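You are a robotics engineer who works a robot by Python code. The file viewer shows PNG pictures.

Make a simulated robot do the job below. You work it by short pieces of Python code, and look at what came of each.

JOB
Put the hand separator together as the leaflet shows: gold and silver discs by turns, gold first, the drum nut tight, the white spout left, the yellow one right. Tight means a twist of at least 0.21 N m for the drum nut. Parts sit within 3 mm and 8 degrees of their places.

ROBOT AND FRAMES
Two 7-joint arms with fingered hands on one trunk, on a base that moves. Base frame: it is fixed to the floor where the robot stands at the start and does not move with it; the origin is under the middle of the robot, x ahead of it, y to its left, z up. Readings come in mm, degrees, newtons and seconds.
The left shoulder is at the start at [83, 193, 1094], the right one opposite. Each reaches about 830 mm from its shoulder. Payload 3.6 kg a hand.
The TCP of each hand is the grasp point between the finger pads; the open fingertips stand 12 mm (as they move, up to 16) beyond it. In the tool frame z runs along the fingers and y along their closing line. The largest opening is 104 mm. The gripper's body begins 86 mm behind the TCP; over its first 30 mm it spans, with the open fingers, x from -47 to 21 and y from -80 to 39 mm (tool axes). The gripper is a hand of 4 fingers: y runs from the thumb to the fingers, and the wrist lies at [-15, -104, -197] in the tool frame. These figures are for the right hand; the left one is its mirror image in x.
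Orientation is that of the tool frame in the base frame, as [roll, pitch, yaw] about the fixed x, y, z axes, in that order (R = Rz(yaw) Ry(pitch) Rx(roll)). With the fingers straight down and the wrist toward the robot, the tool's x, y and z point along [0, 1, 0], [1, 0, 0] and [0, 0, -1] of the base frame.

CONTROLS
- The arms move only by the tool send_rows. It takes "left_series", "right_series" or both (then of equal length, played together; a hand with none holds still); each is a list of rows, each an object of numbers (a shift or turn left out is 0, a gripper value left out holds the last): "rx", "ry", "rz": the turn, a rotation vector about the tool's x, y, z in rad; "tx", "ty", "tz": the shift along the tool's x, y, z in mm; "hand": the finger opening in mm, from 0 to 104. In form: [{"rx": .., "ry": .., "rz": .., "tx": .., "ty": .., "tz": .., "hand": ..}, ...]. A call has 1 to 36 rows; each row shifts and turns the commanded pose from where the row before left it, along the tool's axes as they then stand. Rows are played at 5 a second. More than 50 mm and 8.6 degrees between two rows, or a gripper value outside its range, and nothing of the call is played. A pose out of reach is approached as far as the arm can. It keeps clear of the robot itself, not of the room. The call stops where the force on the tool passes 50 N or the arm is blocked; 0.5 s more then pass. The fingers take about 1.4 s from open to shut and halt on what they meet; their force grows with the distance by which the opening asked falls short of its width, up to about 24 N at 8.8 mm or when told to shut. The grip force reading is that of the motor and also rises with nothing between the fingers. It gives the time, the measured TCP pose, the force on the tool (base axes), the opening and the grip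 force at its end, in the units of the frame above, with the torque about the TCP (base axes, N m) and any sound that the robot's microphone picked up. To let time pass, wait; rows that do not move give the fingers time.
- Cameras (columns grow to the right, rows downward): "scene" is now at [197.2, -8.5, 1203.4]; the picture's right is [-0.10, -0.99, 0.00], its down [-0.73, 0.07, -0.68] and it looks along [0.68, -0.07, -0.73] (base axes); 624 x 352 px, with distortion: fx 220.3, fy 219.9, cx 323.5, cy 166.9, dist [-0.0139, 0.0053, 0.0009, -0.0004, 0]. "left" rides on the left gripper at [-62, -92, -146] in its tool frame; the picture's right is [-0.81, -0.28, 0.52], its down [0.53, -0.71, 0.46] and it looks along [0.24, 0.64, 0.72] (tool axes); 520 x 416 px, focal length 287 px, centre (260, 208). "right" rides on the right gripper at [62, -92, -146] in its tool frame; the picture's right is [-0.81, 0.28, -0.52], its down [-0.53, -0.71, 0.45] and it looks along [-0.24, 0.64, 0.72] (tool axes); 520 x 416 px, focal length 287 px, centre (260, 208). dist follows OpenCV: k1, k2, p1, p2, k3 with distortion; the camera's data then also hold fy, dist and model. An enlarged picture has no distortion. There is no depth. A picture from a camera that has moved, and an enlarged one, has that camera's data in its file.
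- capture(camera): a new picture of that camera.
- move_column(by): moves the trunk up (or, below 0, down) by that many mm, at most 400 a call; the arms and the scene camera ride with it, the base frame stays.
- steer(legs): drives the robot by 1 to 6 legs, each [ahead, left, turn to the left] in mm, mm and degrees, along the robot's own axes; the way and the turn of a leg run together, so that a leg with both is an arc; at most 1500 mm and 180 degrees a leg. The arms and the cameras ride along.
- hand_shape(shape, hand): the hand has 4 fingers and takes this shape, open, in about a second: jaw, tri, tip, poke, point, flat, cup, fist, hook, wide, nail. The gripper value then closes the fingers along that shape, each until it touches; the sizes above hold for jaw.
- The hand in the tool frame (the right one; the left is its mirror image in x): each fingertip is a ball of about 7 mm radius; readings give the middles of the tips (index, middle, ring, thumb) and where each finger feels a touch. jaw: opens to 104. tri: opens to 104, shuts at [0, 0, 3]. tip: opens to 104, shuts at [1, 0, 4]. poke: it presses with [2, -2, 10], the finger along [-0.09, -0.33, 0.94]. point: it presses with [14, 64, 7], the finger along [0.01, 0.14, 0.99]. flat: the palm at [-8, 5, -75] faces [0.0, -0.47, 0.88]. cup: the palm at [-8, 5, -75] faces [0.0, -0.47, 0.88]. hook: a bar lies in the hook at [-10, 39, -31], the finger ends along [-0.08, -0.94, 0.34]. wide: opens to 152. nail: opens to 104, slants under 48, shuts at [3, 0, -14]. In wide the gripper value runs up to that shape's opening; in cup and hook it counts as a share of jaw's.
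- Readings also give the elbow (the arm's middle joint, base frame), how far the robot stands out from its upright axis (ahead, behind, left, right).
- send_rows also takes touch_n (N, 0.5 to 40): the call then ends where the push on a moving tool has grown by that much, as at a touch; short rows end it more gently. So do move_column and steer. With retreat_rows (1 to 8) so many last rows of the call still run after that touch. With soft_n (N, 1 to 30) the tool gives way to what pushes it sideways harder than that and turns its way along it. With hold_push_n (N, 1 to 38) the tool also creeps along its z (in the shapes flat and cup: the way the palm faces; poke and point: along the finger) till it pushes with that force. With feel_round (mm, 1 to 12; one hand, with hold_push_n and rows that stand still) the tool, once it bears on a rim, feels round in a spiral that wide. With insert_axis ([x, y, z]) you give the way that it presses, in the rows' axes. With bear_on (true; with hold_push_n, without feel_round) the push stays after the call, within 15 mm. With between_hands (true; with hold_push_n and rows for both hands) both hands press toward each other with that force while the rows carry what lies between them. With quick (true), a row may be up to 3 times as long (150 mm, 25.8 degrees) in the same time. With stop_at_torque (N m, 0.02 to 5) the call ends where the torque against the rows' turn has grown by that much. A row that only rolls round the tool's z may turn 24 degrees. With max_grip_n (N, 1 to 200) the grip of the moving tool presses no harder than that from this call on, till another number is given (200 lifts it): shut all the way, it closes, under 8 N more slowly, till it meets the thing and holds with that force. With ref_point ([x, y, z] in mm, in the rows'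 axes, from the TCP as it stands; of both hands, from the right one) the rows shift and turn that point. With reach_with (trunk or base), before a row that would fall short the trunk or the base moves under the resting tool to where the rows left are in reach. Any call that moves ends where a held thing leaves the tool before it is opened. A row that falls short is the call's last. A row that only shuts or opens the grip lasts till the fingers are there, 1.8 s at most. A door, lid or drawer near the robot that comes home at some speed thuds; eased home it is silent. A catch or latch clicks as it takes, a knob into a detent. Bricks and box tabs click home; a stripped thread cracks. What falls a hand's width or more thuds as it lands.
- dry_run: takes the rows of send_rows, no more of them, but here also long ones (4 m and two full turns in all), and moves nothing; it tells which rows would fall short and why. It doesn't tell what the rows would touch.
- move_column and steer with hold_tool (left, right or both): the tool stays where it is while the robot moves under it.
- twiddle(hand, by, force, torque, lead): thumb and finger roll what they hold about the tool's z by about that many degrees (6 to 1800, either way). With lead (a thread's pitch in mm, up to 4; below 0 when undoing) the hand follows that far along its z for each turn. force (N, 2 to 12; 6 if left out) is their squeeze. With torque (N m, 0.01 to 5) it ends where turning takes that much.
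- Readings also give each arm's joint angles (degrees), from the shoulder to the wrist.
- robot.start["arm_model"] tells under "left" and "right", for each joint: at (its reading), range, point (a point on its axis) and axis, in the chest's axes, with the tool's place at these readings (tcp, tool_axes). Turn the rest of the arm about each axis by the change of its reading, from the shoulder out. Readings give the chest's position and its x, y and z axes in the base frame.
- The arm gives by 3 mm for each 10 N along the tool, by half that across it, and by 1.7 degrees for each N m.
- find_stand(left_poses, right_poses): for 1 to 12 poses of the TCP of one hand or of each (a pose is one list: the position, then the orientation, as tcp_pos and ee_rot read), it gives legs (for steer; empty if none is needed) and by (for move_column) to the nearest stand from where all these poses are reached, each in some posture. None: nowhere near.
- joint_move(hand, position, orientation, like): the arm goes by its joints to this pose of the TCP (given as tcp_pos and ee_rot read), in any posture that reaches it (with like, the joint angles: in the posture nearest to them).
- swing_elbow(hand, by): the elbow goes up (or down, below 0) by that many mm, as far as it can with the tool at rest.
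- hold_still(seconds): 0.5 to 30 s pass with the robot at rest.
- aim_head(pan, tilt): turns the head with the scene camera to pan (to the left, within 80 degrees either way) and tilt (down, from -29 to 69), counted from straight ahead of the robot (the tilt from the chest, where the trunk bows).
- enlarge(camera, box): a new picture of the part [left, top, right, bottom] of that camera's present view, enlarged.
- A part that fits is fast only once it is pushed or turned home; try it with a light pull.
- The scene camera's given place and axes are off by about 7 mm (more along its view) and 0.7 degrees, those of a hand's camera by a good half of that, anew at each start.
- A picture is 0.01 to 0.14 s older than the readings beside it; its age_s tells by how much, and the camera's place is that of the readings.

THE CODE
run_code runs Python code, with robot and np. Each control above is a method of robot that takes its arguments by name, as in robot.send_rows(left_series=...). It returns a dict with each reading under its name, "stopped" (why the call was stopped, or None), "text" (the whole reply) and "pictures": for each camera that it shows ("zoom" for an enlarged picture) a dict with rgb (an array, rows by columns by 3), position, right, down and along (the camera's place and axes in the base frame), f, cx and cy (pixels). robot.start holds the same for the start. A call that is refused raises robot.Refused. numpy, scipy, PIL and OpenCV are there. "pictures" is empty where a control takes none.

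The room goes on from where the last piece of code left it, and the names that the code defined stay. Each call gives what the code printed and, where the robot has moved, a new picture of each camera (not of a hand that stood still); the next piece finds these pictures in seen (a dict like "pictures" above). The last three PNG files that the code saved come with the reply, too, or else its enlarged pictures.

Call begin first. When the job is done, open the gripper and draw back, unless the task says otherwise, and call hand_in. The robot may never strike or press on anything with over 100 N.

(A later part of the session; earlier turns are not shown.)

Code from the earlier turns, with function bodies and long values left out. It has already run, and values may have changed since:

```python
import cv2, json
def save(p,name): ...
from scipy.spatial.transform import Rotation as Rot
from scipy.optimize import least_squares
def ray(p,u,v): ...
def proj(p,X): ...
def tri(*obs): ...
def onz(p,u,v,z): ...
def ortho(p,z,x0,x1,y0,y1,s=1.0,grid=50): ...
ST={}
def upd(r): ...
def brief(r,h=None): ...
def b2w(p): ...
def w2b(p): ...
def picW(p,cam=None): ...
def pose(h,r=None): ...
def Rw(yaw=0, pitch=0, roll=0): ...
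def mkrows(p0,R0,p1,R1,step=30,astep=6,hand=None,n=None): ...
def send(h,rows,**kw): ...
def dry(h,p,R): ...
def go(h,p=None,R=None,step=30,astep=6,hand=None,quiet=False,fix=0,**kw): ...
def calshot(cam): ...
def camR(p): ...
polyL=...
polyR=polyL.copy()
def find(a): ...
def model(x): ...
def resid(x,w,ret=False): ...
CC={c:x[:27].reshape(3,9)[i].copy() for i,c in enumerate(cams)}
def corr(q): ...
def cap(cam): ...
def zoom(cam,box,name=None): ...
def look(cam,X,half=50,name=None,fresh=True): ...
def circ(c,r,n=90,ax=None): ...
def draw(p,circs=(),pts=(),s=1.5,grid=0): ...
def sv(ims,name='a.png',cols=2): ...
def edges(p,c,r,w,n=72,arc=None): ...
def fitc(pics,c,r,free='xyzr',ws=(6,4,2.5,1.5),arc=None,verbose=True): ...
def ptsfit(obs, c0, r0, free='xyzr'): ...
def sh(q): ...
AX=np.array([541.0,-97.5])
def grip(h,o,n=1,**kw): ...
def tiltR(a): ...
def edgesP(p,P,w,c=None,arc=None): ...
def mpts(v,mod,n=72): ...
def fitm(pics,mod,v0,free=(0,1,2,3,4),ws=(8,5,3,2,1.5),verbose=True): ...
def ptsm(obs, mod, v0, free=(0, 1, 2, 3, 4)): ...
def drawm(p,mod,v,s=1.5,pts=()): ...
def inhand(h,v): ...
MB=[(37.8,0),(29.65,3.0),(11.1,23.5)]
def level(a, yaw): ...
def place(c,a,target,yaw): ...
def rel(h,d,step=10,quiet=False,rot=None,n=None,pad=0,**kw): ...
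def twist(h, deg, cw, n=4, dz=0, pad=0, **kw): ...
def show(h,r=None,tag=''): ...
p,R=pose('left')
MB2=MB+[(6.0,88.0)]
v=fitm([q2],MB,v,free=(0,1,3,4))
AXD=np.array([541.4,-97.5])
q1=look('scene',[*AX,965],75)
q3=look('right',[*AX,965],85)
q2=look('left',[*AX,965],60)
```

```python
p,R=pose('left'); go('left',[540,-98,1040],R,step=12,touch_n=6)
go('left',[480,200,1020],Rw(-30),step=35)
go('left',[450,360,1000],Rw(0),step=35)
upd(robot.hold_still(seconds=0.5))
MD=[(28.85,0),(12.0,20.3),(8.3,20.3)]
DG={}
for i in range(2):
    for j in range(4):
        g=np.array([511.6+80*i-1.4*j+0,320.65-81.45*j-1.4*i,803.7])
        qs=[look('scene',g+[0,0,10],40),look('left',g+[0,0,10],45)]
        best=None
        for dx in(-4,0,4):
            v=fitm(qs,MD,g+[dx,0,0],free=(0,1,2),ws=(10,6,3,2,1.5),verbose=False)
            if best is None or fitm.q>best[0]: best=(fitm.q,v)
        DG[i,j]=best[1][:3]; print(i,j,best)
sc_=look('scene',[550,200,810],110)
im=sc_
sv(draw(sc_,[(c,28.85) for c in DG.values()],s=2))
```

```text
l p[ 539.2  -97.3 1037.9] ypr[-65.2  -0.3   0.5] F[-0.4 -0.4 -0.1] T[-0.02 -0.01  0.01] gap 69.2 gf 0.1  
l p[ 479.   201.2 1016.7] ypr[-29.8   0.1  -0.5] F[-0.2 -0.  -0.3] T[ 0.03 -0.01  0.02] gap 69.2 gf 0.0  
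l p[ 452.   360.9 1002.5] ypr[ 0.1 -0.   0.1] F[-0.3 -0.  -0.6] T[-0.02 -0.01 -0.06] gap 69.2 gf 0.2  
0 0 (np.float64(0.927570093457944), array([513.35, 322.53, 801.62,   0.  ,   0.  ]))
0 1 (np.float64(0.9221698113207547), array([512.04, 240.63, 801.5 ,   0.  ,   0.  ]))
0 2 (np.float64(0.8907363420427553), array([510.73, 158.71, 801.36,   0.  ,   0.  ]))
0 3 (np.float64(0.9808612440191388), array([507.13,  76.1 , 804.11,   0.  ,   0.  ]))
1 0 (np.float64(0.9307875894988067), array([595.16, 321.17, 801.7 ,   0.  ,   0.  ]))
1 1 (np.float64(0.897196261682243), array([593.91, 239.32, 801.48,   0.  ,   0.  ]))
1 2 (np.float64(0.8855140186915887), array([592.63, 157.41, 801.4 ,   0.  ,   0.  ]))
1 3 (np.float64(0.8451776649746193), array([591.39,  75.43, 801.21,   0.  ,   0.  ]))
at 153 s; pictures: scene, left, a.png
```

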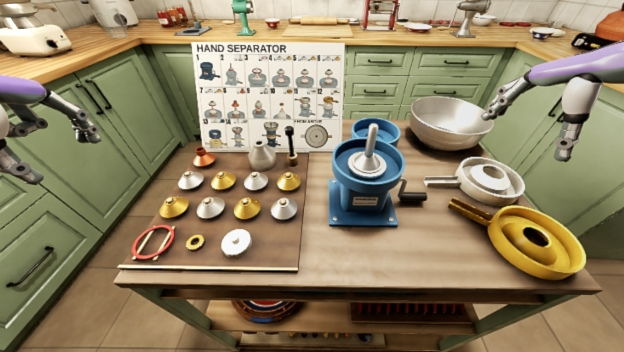

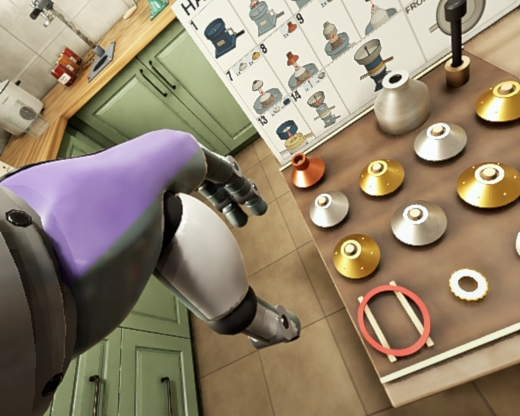

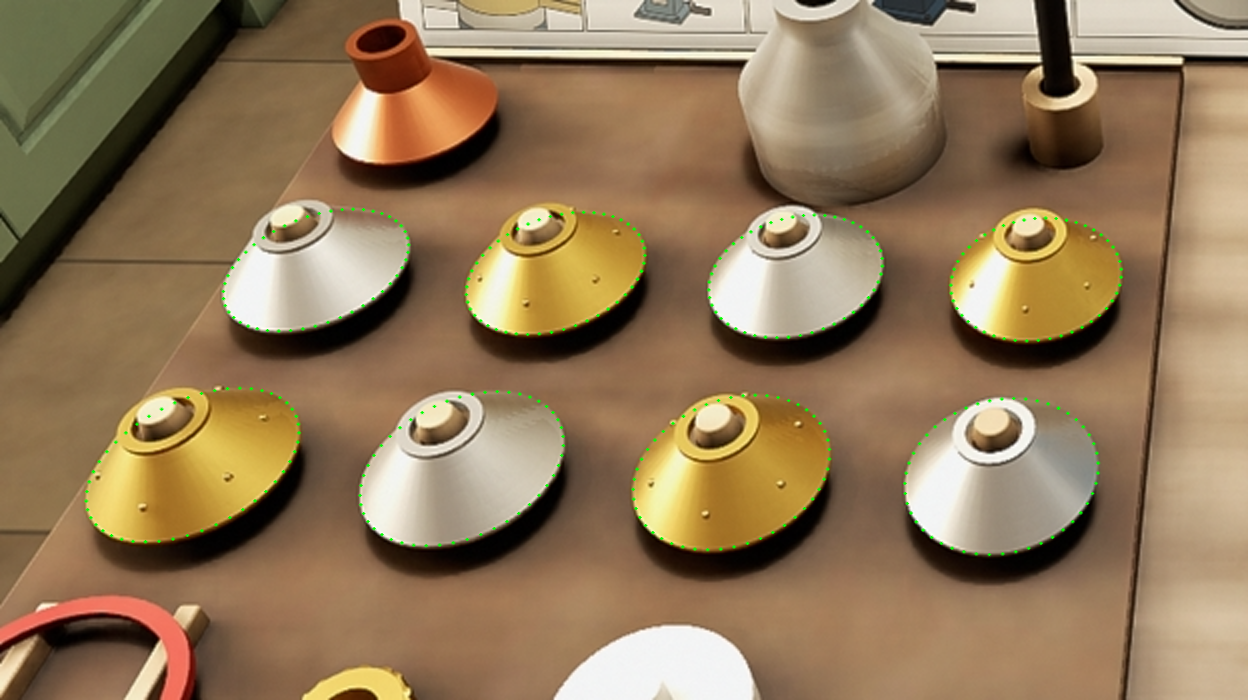

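```python
MD=[(29.0,0),(12.05,20.4),(8.35,20.4)]
for j in (3,): DG[0,3]=np.array([509.4,76.8,801.3])
OBS=[]
def survey(cam,targets):
    full=cap(cam); ob={}
    poly={'left':polyL,'right':polyR}.get(cam)
    for k,(g,mod) in targets.items():
        uv=proj(full,circ(g,mod[0][0],12)); H,Wd=full['rgb'].shape[:2]
        if (g-full['position'])@full['along']<50: continue
        if uv.min()<2 or uv[:,0].max()>Wd-2 or uv[:,1].max()>H-2: continue
        if poly is not None and any(cv2.pointPolygonTest(poly,(float(a),float(b)),True)>-2 for a,b in uv): continue
        q=look(cam,g+[0,0,10],mod[0][0]+14,fresh=False)
        v=fitm([q],mod,g,free=(0,1),ws=(12,8,5,3,2,1.5),verbose=False)
        v=fitm([q],mod,v,free=(0,1,2),ws=(2,1.5),verbose=False)
        if fitm.q>0.7: ob[k]=(camR(q).T@(v[:3]-q['position']),fitm.q)
    OBS.append(dict(cam=cam,P=full['position'],R=camR(full),ob=ob,pose=pose(cam) if cam!='scene' else None))
    print(cam,{k:(full['position']+camR(full)@o[0]-targets[k][0]).round(1).tolist() for k,o in ob.items()})
TG={k:(g,MD) for k,g in DG.items()}
TG['base']=(np.array([541.5,-97.5,906.7]),[(38,0),(29.8,3.0),(11.15,23.6)])
survey('scene',TG); survey('left',TG); survey('right',TG)
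for p,R in [([470,300,900],Rw(0)),([500,260,900],Rw(-45)),([520,250,900],Rw(-90)),([540,330,930],Rw(-70,15)),([480,200,900],Rw(25)),([500,180,920],Rw(0,-10,12)),([500,130,1030],Rw(-30,10)),([540,40,1040],Rw(-60,0))]:
    if p[2]>1000: rel('left',[0,0,1030-pose('left')[0][2]],step=30,quiet=True)
    go('left',p,R,step=35); upd(robot.hold_still(seconds=0.5)); survey('left',TG)
survey('scene',TG); survey('right',TG)
```

```text
scene {(0, 0): [0.0, 0.2, -0.3], (0, 1): [-0.4, -0.3, 0.4], (0, 2): [-0.1, -0.1, -0.0], (0, 3): [-0.7, -0.3, 0.8], (1, 0): [-0.2, -0.2, 0.1], (1, 1): [-0.1, -0.1, 0.0], (1, 2): [-0.7, -0.3, 0.7], (1, 3): [-0.6, -0.1, 0.7], 'base': [-0.1, -0.1, -0.0]}
left {(0, 0): [0.2, 0.0, -0.5], (0, 1): [0.1, -0.0, -0.3], (1, 0): [0.4, 0.1, -0.6], (1, 1): [0.5, -0.0, -0.6], (1, 2): [0.1, -0.0, -0.2]}
right {'base': [-0.2, -0.8, 0.7]}
l p[469.6 297.9 900.5] ypr[ 0.  -0.1  0.2] F[ 0.4  0.2 -0.4] T[ 0.01  0.02 -0.01] gap 69.2 gf 0.0  
left {(0, 1): [0.2, -0.3, -0.5], (0, 2): [0.1, -0.3, -0.4], (1, 1): [0.4, -0.4, -0.6], (1, 2): [0.1, -0.3, -0.4], (1, 3): [0.1, -0.4, -0.4]}
l p[498.1 262.  900.5] ypr[-44.8  -0.2  -0.1] F[-0.2 -0.1 -0.3] T[-0.01 -0.01  0.02] gap 69.2 gf 0.0  
left {(0, 1): [-1.0, -2.5, -1.3], (0, 2): [-1.0, -2.5, -1.2], (0, 3): [-1.0, -2.5, -1.2], (1, 3): [-1.0, -2.6, -1.3]}
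l p[521.6 247.9 901.8] ypr[-90.4   0.2   0.2] F[-0.6 -0.1  1.1] T[-0.01  0.02  0.03] gap 69.2 gf 0.0  
left {(0, 1): [-2.1, -0.7, -0.5], (0, 2): [-2.1, -0.8, -0.6], 'base': [-1.6, 0.5, -0.8]}
l p[540.5 330.7 928.9] ypr[-69.8  14.7   0.1] F[-0.3 -0.3  0.5] T[-0.   -0.01 -0.01] gap 69.2 gf 0.0  
left {(0, 0): [-0.7, -0.2, -0.7], (0, 1): [-0.8, -0.2, -0.6], (0, 2): [-0.8, -0.4, -0.6], (0, 3): [-0.9, -0.5, -0.5], (1, 1): [-0.7, -0.5, -0.7], (1, 2): [-0.8, -0.5, -0.6], (1, 3): [-0.8, -0.8, -0.6], 'base': [-0.5, 1.3, -0.5]}
l p[478.  199.9 900.3] ypr[24.8 -0.1 -0.1] F[ 0.8 -0.2  0.8] T[-0.02 -0.   -0.02] gap 69.2 gf 0.1  
left {(0, 2): [-0.1, 0.2, 0.5], (1, 1): [0.1, 0.3, 0.3], (1, 2): [-0.0, 0.2, 0.4], (1, 3): [-0.1, 0.3, 0.5]}
l p[500.3 180.6 920.6] ypr[ -0.1 -10.1  11.9] F[0.3 0.1 0.9] T[-0.02 -0.    0.  ] gap 69.2 gf 0.0  
left {(0, 2): [-0.6, -0.9, -0.4], (0, 3): [-0.8, -1.0, -0.1], (1, 2): [-0.6, -0.9, -0.4], (1, 3): [-0.7, -0.9, -0.4]}
l p[ 498.3  128.7 1030.6] ypr[-30.1  10.1   0.1] F[-1.1 -0.4  0.9] T[-0.01  0.01 -0.01] gap 69.2 gf 0.0  
left {(0, 2): [-1.0, -1.6, 0.0], (0, 3): [-1.1, -1.6, 0.3], (1, 3): [-1.0, -1.8, 0.1], 'base': [-0.9, -1.1, 0.3]}
l p[ 540.1   42.2 1041.1] ypr[-60.2  -0.    0.3] F[-0.9  0.1 -0.2] T[-0.03 -0.   -0.02] gap 69.2 gf 0.1  
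left {(0, 3): [-1.0, -0.6, 0.3], 'base': [-0.4, -0.3, 0.0]}
scene {(0, 0): [-0.1, 0.0, -0.0], (0, 1): [-0.4, -0.3, 0.4], (0, 2): [-0.1, 0.0, 0.0], (0, 3): [-0.7, -0.2, 0.8], (1, 0): [0.2, 0.1, -0.2], (1, 1): [-0.0, 0.0, 0.0], (1, 2): [-0.6, -0.2, 0.6], (1, 3): [-0.5, -0.1, 0.6], 'base': [-0.1, 0.0, 0.1]}
right {'base': [-0.2, -0.7, 0.7]}
at 174 s; pictures: scene, left, 453_zoom.png, 454_zoom.png, 456_zoom.png
```

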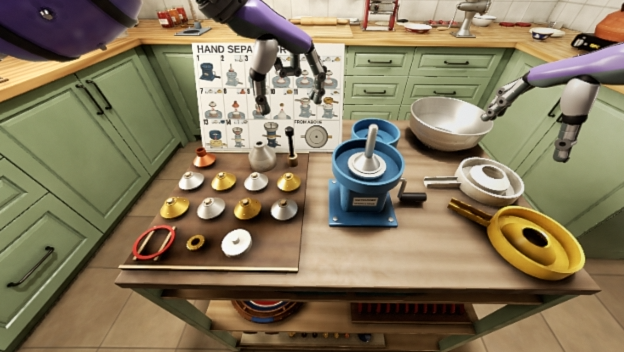

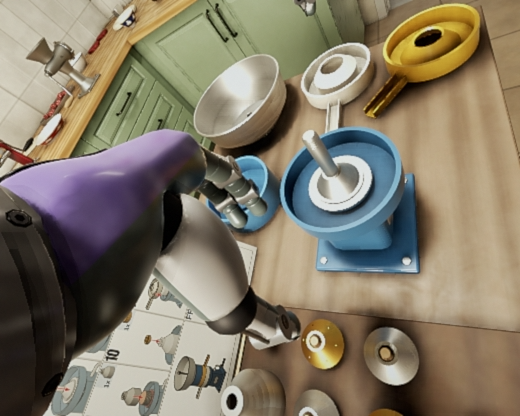

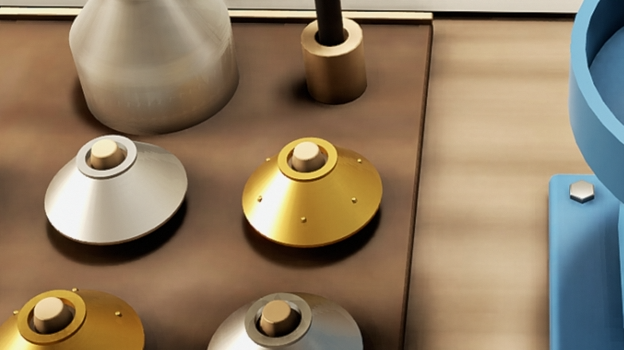

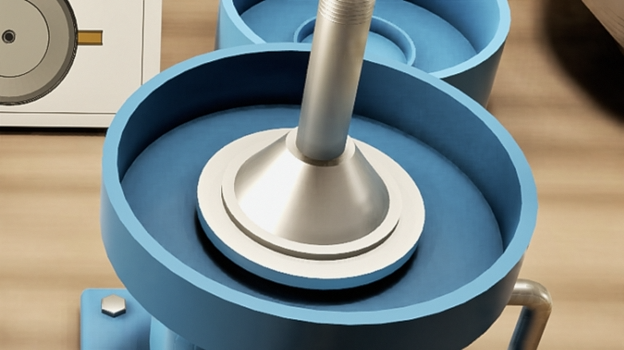

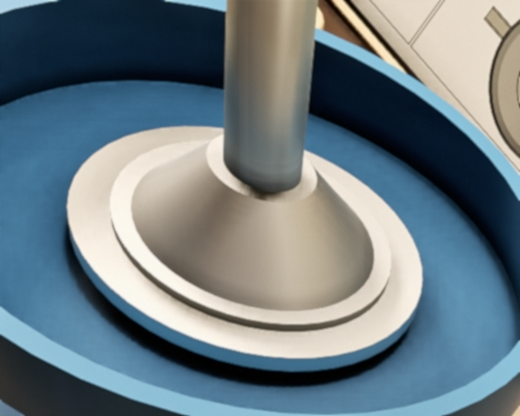

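```python
keys=list(TG); O=[o for o in OBS[1:] if o['ob']]
def fres(y):
    Tt=y[:27].reshape(9,3); m=y[27:33]; s=y[33:].reshape(-1,6); out=[]
    for o,si in zip(O,s):
        d=si+(m if o['cam']=='left' else 0)
        P=o['P']+o['R']@d[:3]; R=o['R']@Rot.from_rotvec(np.radians(d[3:])).as_matrix()
        for k,(q,_) in o['ob'].items():
            e=R.T@(TG[k][0]+Tt[keys.index(k)]-P)-q; u=q/np.linalg.norm(q); ea=e@u
            out+=list((e-ea*u)/0.12)+[ea/(0.0015*np.linalg.norm(q))]
        out+=list(si/[.7,.7,.7,.12,.12,.12])
    return np.r_[out,m/[1.5,1.5,1.5,.15,.15,.15]]
o=least_squares(fres,np.zeros(33+6*len(O))); y=o.x
print('mount',y[27:33],'sd',np.sqrt(np.diag(np.linalg.inv(o.jac.T@o.jac)))[27:33]); print(y[:27].reshape(9,3)); print(y[33:].reshape(-1,6))
```

```text
mount [-0.55  0.55 -0.68  0.03  0.01 -0.  ] sd [0.52 0.52 0.46 0.07 0.07 0.07]
[[-0.59 -0.31 -0.11]
 [-0.73 -0.41  0.16]
 [-0.83 -0.42  0.37]
 [-0.94 -0.41  0.52]
 [-0.44 -0.34 -0.17]
 [-0.69 -0.45  0.18]
 [-0.87 -0.47  0.42]
 [-1.   -0.43  0.63]
 [-0.43 -0.13  0.23]]
[[ 0.31 -0.06 -0.15  0.01  0.08 -0.01]
 [-0.44 -0.13  0.19  0.01 -0.04 -0.01]
 [ 0.24 -0.01 -0.39  0.    0.05 -0.04]
 [-0.85  0.68 -1.02  0.   -0.07  0.02]
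 [-0.45  0.26  0.12  0.03 -0.09  0.06]
 [ 0.06 -0.82  0.24  0.02 -0.01 -0.01]
 [ 0.64  0.13  0.11 -0.02  0.08 -0.02]
 [-0.14  0.01  0.15  0.01 -0.02 -0.01]
 [-0.16  0.03  0.44 -0.06 -0.05  0.01]
 [ 0.23 -0.1   0.35  0.03  0.02  0.  ]
 [-0.02  0.   -0.32 -0.02  0.03 -0.04]
 [-0.4  -0.09  0.15  0.   -0.04 -0.01]]
at 174 s; pictures: none, as the robot has not moved
```

```python
CC['left'][:6]+=y[27:33]
for i,k in enumerate(keys[:8]): DG[k]=DG[k]+y[:27].reshape(9,3)[i]
MR=[(35.9,0),(30.4,0)]
def still(t=0.5): return upd(robot.hold_still(seconds=t))
def meas(cams,mod,g,free=(0,1,2),half=None,ws=(12,8,5,3,2,1.5),dz=8):
    qs=[look(c,np.array(g[:3])+[0,0,dz],half or mod[0][0]+16) for c in cams]
    v=fitm(qs,mod,g,free=(0,1),ws=ws,verbose=False)
    v=fitm(qs,mod,v,free=free,ws=(4,3,2,1.5))
    return v,qs
go('left',[470,300,1000],Rw(-80),step=35,hand=86)
go('left',[431,323.5,840],Rw(-90),step=25); still()
v,qs=meas(['left'],MR,[431.3,323.6,800.2]); c,a=inhand('left',v)
v2,qs2=meas(['scene'],MR,[431.3,323.6,800.2])
sv([drawm(qs[0],MR,v),drawm(qs2[0],MR,v2)])
```

```text
l p[469.9 300.4 999.7] ypr[-79.8  -0.1   0. ] F[ 0.7 -0.8 -0.7] T[-0.01  0.    0.01] gap 83.2 gf 0.1  
l p[430.6 323.6 840.9] ypr[-89.9   0.   -0.2] F[ 0.4 -0.1  0. ] T[-0.03  0.01 -0.01] gap 83.2 gf 0.1  
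fit [429.88 323.79 800.82   0.     0.  ] inl 0.92 123
in hand [-0.46 -0.4  40.28] axis [-0. -0. -1.] tilt 0.2
fit [431.62 324.43 799.64   0.     0.  ] inl 0.91 138
at 178 s; pictures: scene, left, a.png
```

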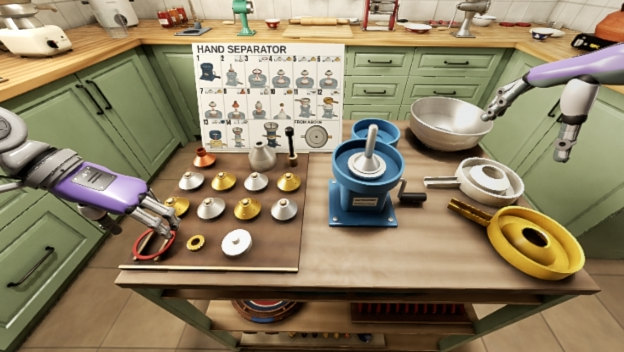

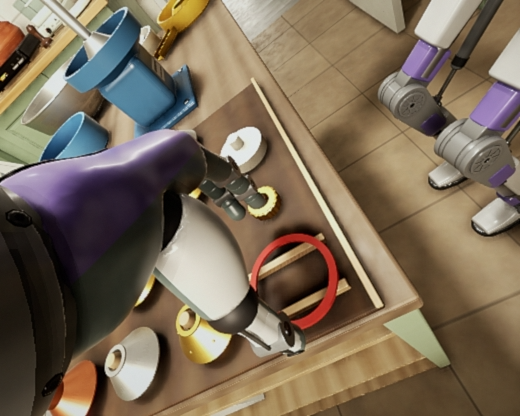

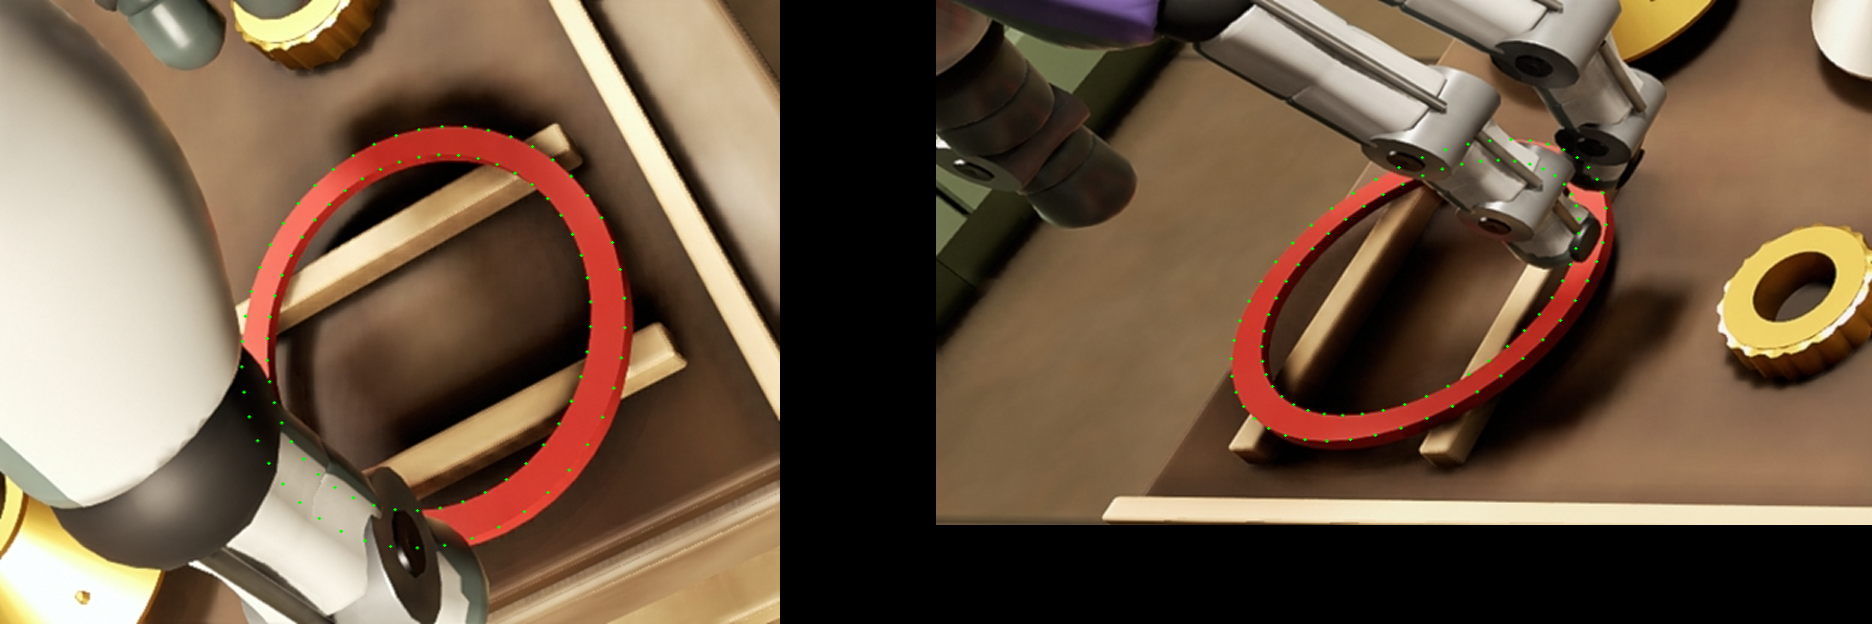

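```python
def approach(h,mod,g,want,tol=0.5,it=3,touch=3,step=5,cams=None,**mk):
    # bring the measured part to the tool-frame place 'want'
    for i in range(it+1):
        v,qs=meas(cams or [h],mod,g,**mk); p,R=pose(h); c=R.T@(v[:3]-p); print('  in hand',c)
        d=R@(c-np.array(want))
        if np.abs(d).max()<tol or i==it or fitm.q<0.5: break
        r=rel(h,d,step=step,pad=2,touch_n=touch,quiet=True); g=v[:3]
        if r['stopped']: break
    return v,qs
v,qs=approach('left',MR,v[:3],[0.2,0.3,1.5],it=2)
show('left')
sv([drawm(qs[0],MR,v),draw(look('scene',v[:3],50))])
```

```text
fit [429.86 323.79 800.81   0.     0.  ] inl 0.92 122
  in hand [-0.48 -0.4  40.29]
fit [430.95 323.73 800.08   0.     0.  ] inl 0.98 83
  in hand [ 1.53 -0.08  2.01]
fit [431.64 323.86 800.77   0.     0.  ] inl 0.99 82
  in hand [ 0.37 -0.99  0.63]
l p[431.3 322.9 801.4] ypr[-89.8  -0.1  -0.2] Fm[ 0.2 -0.1  0. ] T[0.   0.01 0.  ] gap 83.2 gf 0.0
at 181 s; pictures: scene, left, a.png
```

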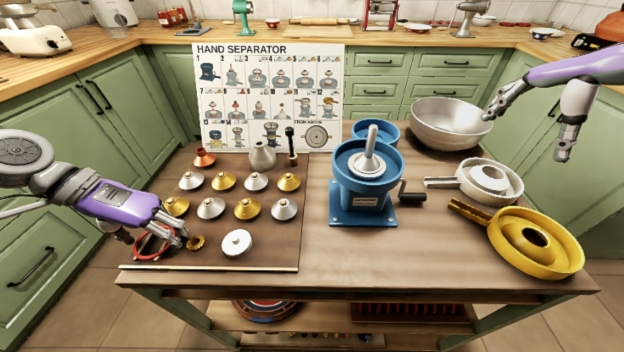

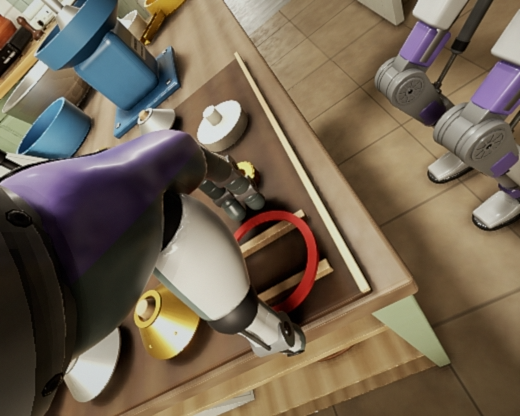

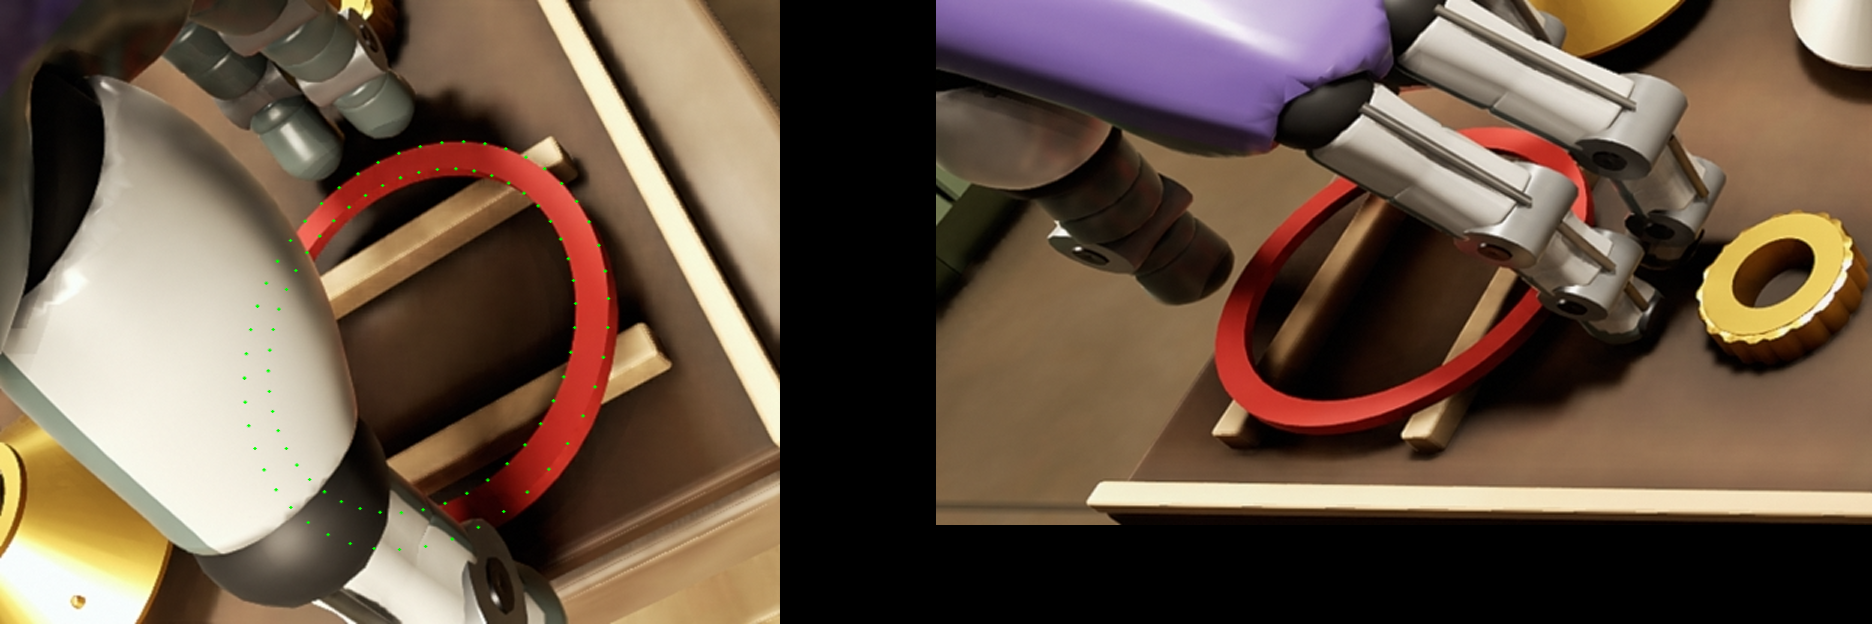

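```python
r=grip('left',0,4,max_grip_n=5); show('left'); print(r['left_fingertips'],r.get('left_touch'))
r=rel('left',[0,0,30],step=5,pad=2); print(r['left_fingertips'],r.get('left_touch'))
p,R=pose('left')
v,qs=meas(['left','scene'],MR,p+R@[0,0,1],free=(0,1,2,3,4)); HC=inhand('left',v)
sv([drawm(q,MR,v) for q in qs])
```

```text
l p[431.3 322.8 801.3] ypr[-89.8  -0.1  -0.2] Fm[-0.2  0.   0.3] T[-0.02 -0.03  0.  ] gap 64.5 gf 5.0 xx-x 
[[-8.2, 41.4, 4.0], [8.8, 40.9, 3.7], [24.8, -6.4, -62.9], [0.9, -40.2, 3.0]] [[-8.5, 35.4, 4.4], [8.2, 34.9, 3.9], None, [-0.1, -34.2, 3.2]]
l p[430.6 324.7 831.6] ypr[-89.8  -0.1  -0.2] Fm[0.2 0.5 0.6] T[-0.03 -0.    0.04] gap 64.5 gf 4.9 xx-x 
[[-8.2, 41.4, 4.0], [8.8, 40.9, 3.7], [25.1, -6.6, -64.8], [0.9, -40.2, 3.0]] [[-7.8, 35.8, 4.0], [8.4, 35.2, 3.8], None, [-0.4, -35.0, 2.1]]
fit [431.4  322.61 830.83  -0.32   0.56] inl 0.81 221
in hand [0.8  2.15 0.77] axis [ 0.01 -0.01 -1.  ] tilt 0.6
at 185 s; pictures: scene, left, a.png
```

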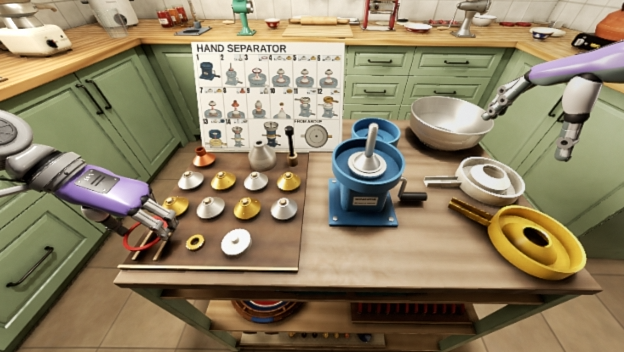

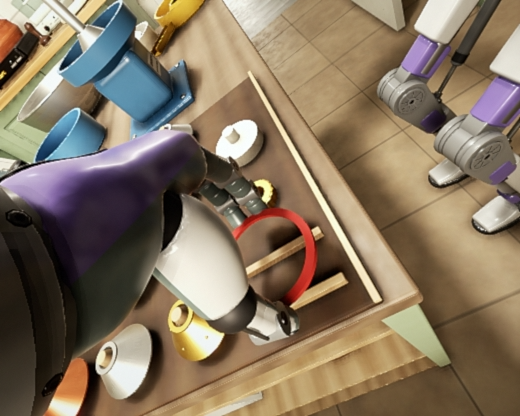

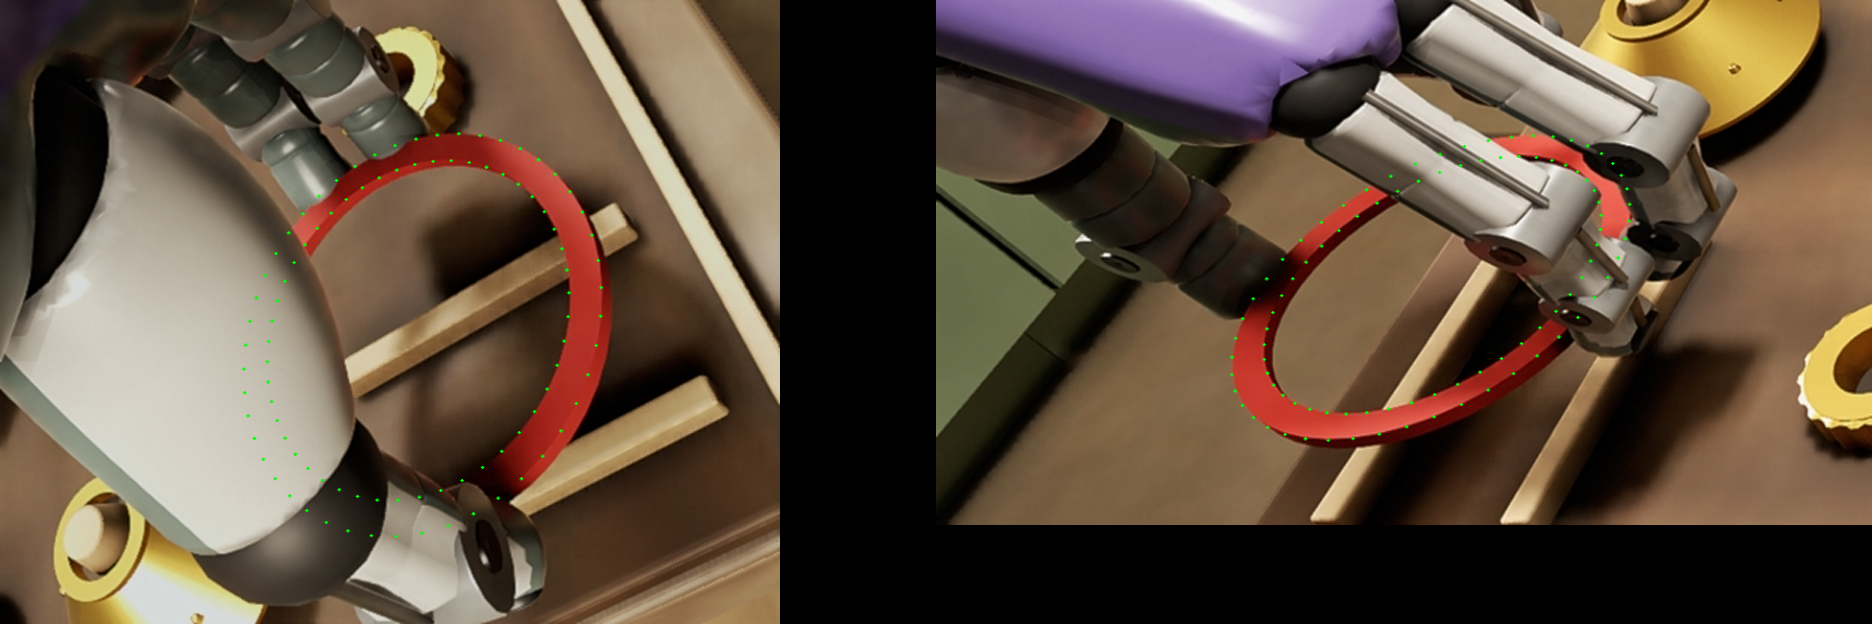

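```python
p,R=pose('left'); go('left',[450,290,1030],R,step=25)
p,R=place(*HC,[*AXD,1025],-65); go('left',p,R,step=30)
p,R=place(*HC,[*AXD,930],-65); go('left',p,R,step=8,touch_n=3); still()
MB=[(38,0),(29.8,3.0),(11.15,23.6)]
vb,qs=meas(['scene','right'],MB,[*AXD,906.8],half=55,ws=(3,2))
v,qs=meas(['scene','right'],MR,[*AXD,930],free=(0,1,2,3,4),half=55); inhand('left',v)
vl,ql=meas(['left'],MR,v); vbl,_=meas(['left'],MB,vb,ws=(5,3,2))
sv([drawm(q,MR,v,1) for q in qs]+[drawm(ql[0],MR,vl,1)],cols=3)
```

```text
l p[ 450.2  288.6 1032.1] ypr[-89.8  -0.1  -0.2] F[ 0.6 -0.4  0.1] T[-0.05 -0.    0.  ] gap 64.5 gf 5.2 xx-x 
l p[ 539.4  -95.9 1022.3] ypr[-65.3  -0.5   0.5] F[-0.8  0.1 -0.4] T[-0.03 -0.02 -0.01] gap 64.5 gf 4.7 xx-x 
l p[539.1 -96.2 933.3] ypr[-65.   -0.4   0.4] F[ 0.5  0.6 -0.1] T[-0.01  0.    0.  ] gap 64.5 gf 5.0 xx-x 
fit [541.66 -97.57 906.63   0.     0.  ] inl 0.93 344
fit [540.54 -97.05 932.38   0.17   0.44] inl 0.88 232
in hand [0.84 1.47 0.92] axis [ 0.01 -0.   -1.  ] tilt 0.7
fit [540.3  -98.52 933.87   0.17   0.44] inl 0.94 78
fit [541.67 -99.17 907.67   0.     0.  ] inl 0.90 140
at 195 s; pictures: scene, left, a.png
```

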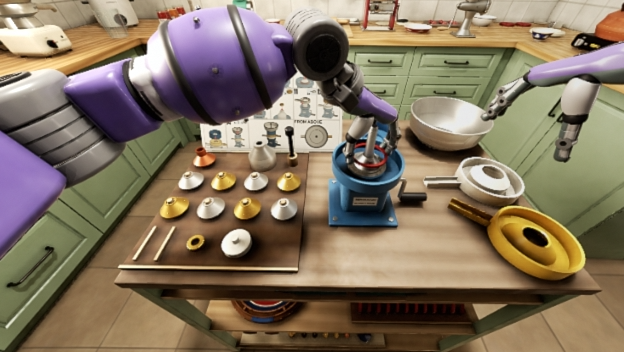

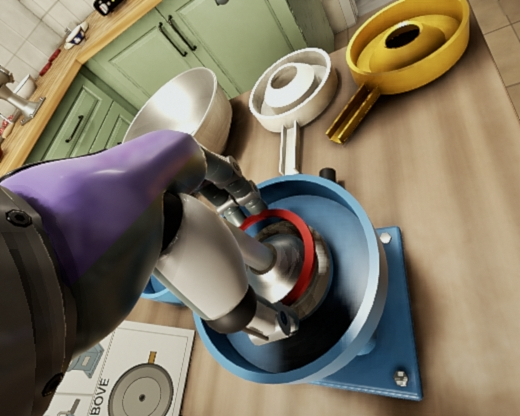

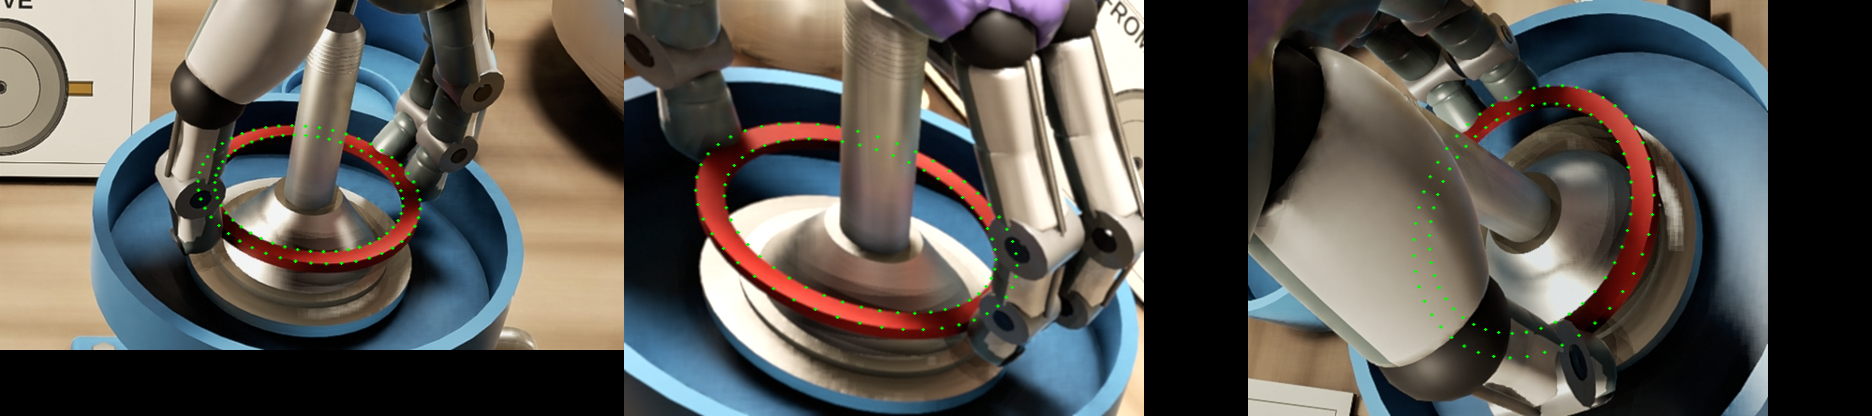

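```python
def servo(h,mod,g,target,cams=('scene','right'),tol=0.3,ztol=1.0,it=4,touch=3,step=4,half=55,free=(0,1,2,3,4),gain=1.0,dz=8):
    v=np.array(g,float)
    for i in range(it+1):
        v,qs=meas(list(cams),mod,v,free=free,half=half,ws=(8,5,3,2),dz=dz)
        d=np.array(target)-v[:3]
        if (np.hypot(*d[:2])<tol and abs(d[2])<ztol) or i==it or fitm.q<0.45: break
        if abs(d[2])<ztol: d[2]=0
        r=rel(h,d*gain,step=step,pad=3,touch_n=touch,quiet=True); v[:3]+=d
        if r['stopped']: break
    return v,qs
v,qs=servo('left',MR,v,[541.66,-97.57,915.5]); show('left')
sv([drawm(q,MR,v,1.4) for q in qs])
```

```text
fit [540.51 -97.14 932.49   0.18   0.45] inl 0.92 231
fit [541.37 -97.24 915.49   0.12   0.52] inl 0.93 235
fit [541.42 -97.25 915.52   0.13   0.51] inl 0.93 235
fit [542.44 -97.33 915.45   0.09   0.51] inl 0.94 234
fit [541.4  -98.32 915.41   0.07   0.5 ] inl 0.94 232
l p[539.7 -96.7 916.2] ypr[-65.   -0.4   0.4] Fm[ 0.1 -0.1 -0.2] T[-0.01  0.02 -0.01] gap 64.5 gf 5.5 xx-x
at 200 s; pictures: scene, left, a.png
```

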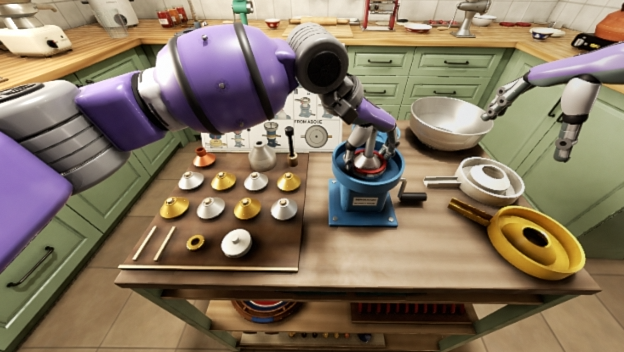

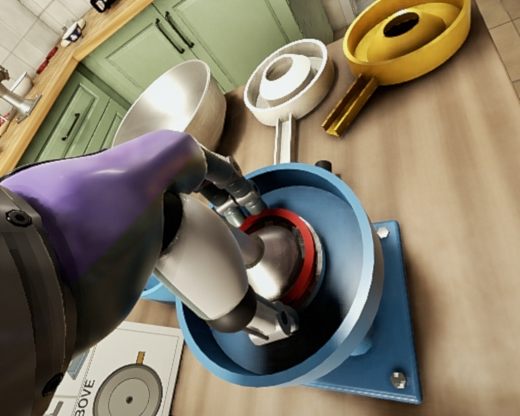

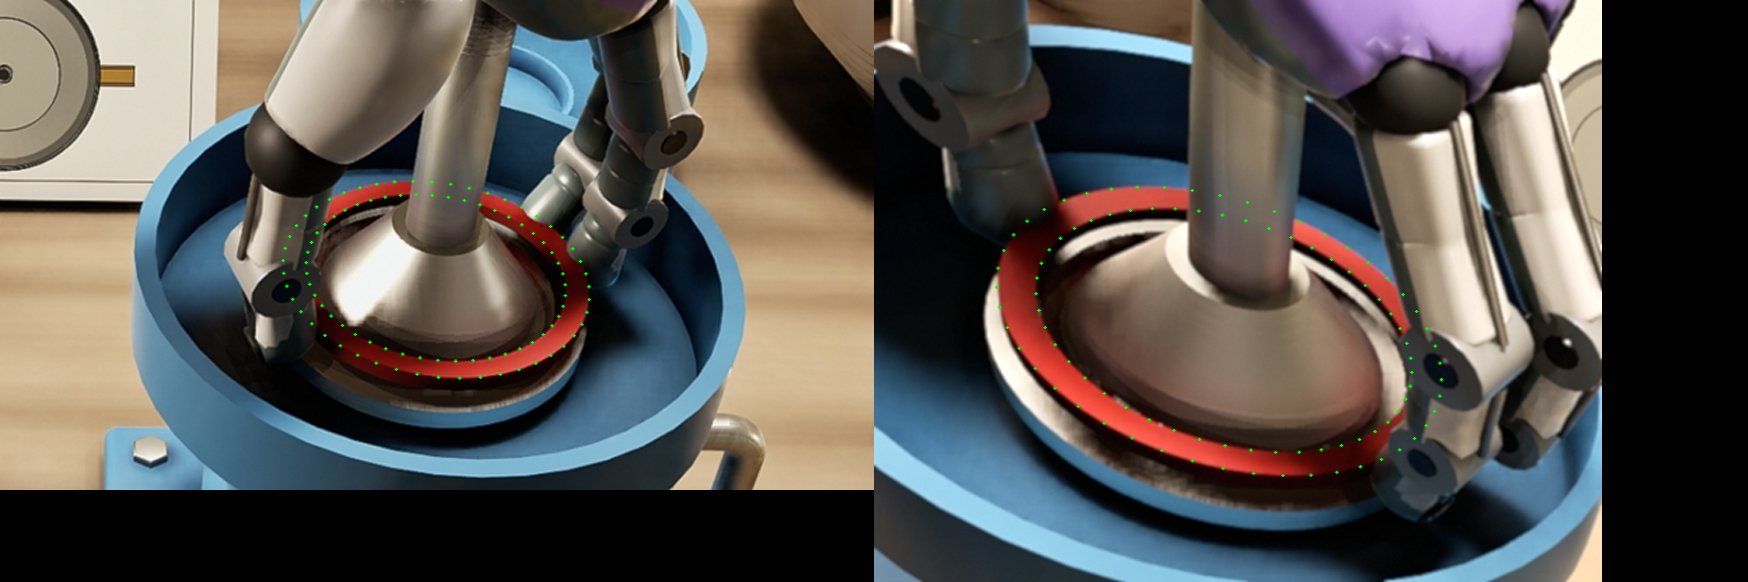

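```python
rel('left',[0.1,0.55,0],pad=3)
v,qs=meas(['scene','right'],MR,v,free=(0,1,2,3,4),half=55,ws=(5,3,2))
rel('left',[0,0,-6],step=1,touch_n=2.5,pad=2)
v,qs=meas(['scene','right'],MR,v-[0,0,3,0,0],free=(0,1,2,3,4),half=55,ws=(8,5,3,2)); print(ST['left_touch'])
sv([drawm(q,MR,v,1.4) for q in qs])
```

```text
l p[540.6 -96.2 916.3] ypr[-65.   -0.4   0.4] Fm[ 0.1 -0.2 -0.2] T[ 0.03 -0.02 -0.04] gap 64.5 gf 4.9 xx-x 
fit [541.36 -97.34 915.48   0.11   0.51] inl 0.93 236
l p[540.6 -96.6 915.1] ypr[-65.   -0.4   0.4] F[ 0.  -0.5  1. ] T[-0.02 -0.02 -0.01] gap 64.4 gf 4.8 xx-x {'stopped': 'stopped in row 5 (left hand): the force on the tool changed by as much as was asked; the commanded pose now li'}
fit [541.66 -98.21 913.84   0.06   0.47] inl 0.95 233
[[-7.7, 35.2, 3.4], [7.7, 35.7, 5.3], None, [0.8, -34.3, 3.6]]
at 202 s; pictures: scene, a.png
```

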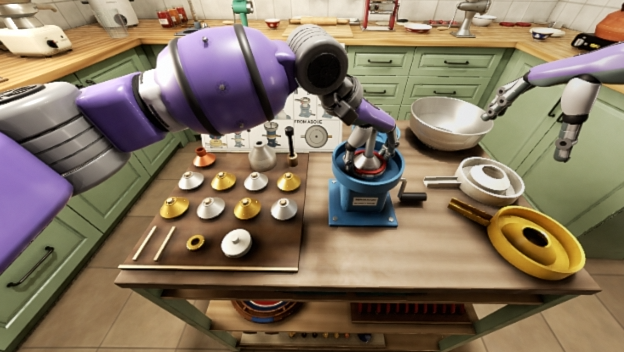

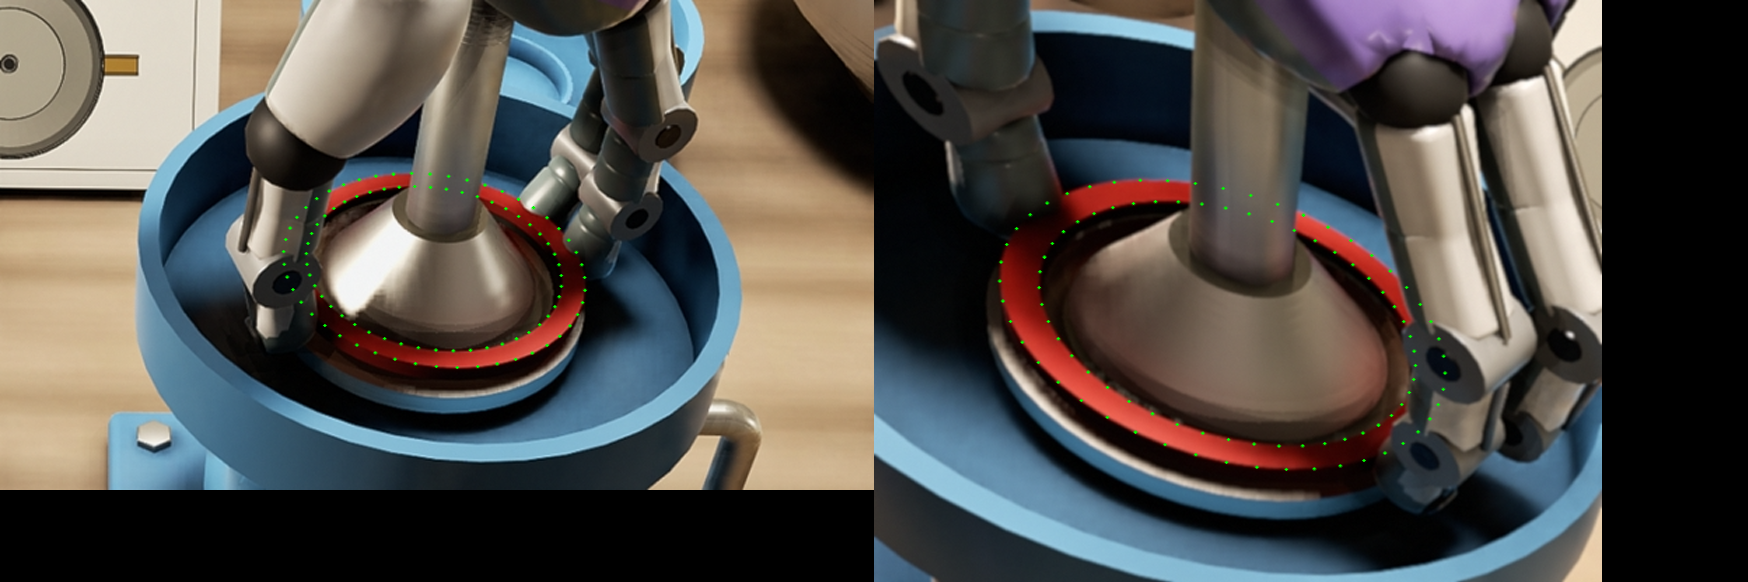

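```python
rel('left',[0.0,0.8,0],pad=3)
v,qs=meas(['scene','right'],MR,v,free=(0,1,2,3,4),half=55,ws=(5,3,2))
rel('left',[0,0,-4],step=0.7,touch_n=2.5,pad=2)
v,qs=meas(['scene','right'],MR,v-[0,0,1,0,0],free=(0,1,2,3,4),half=55,ws=(8,5,3,2)); print(ST['left_touch'])
vb,_=meas(['scene','right'],MB,vb,free=(0,1,2,3,4),half=55,ws=(3,2))
sv([drawm(q,MR,v,1.4) for q in qs])
```

```text
l p[539.2 -96.4 914.9] ypr[-65.   -0.4   0.4] Fm[ 0.6 -1.3  1.3] T[0. 0. 0.] gap 64.5 gf 4.9 xx-x 
fit [541.72 -97.69 914.13   0.09   0.52] inl 0.93 232
l p[539.4 -96.6 914.5] ypr[-64.9  -0.4   0.5] F[ 1.3 -1.3  1.3] T[ 0.01 -0.   -0.03] gap 64.5 gf 5.0 xx-x {'stopped': 'stopped in row 5 (left hand): the force on the tool changed by as much as was asked; the commanded pose now li'}
fit [542.05 -97.92 913.65   0.05   0.52] inl 0.96 235
[[-7.6, 35.1, 3.7], [7.1, 36.4, 5.0], None, [0.8, -33.8, 3.1]]
fit [541.74 -97.49 906.64  -0.15   0.04] inl 0.81 303
at 204 s; pictures: scene, a.png
```

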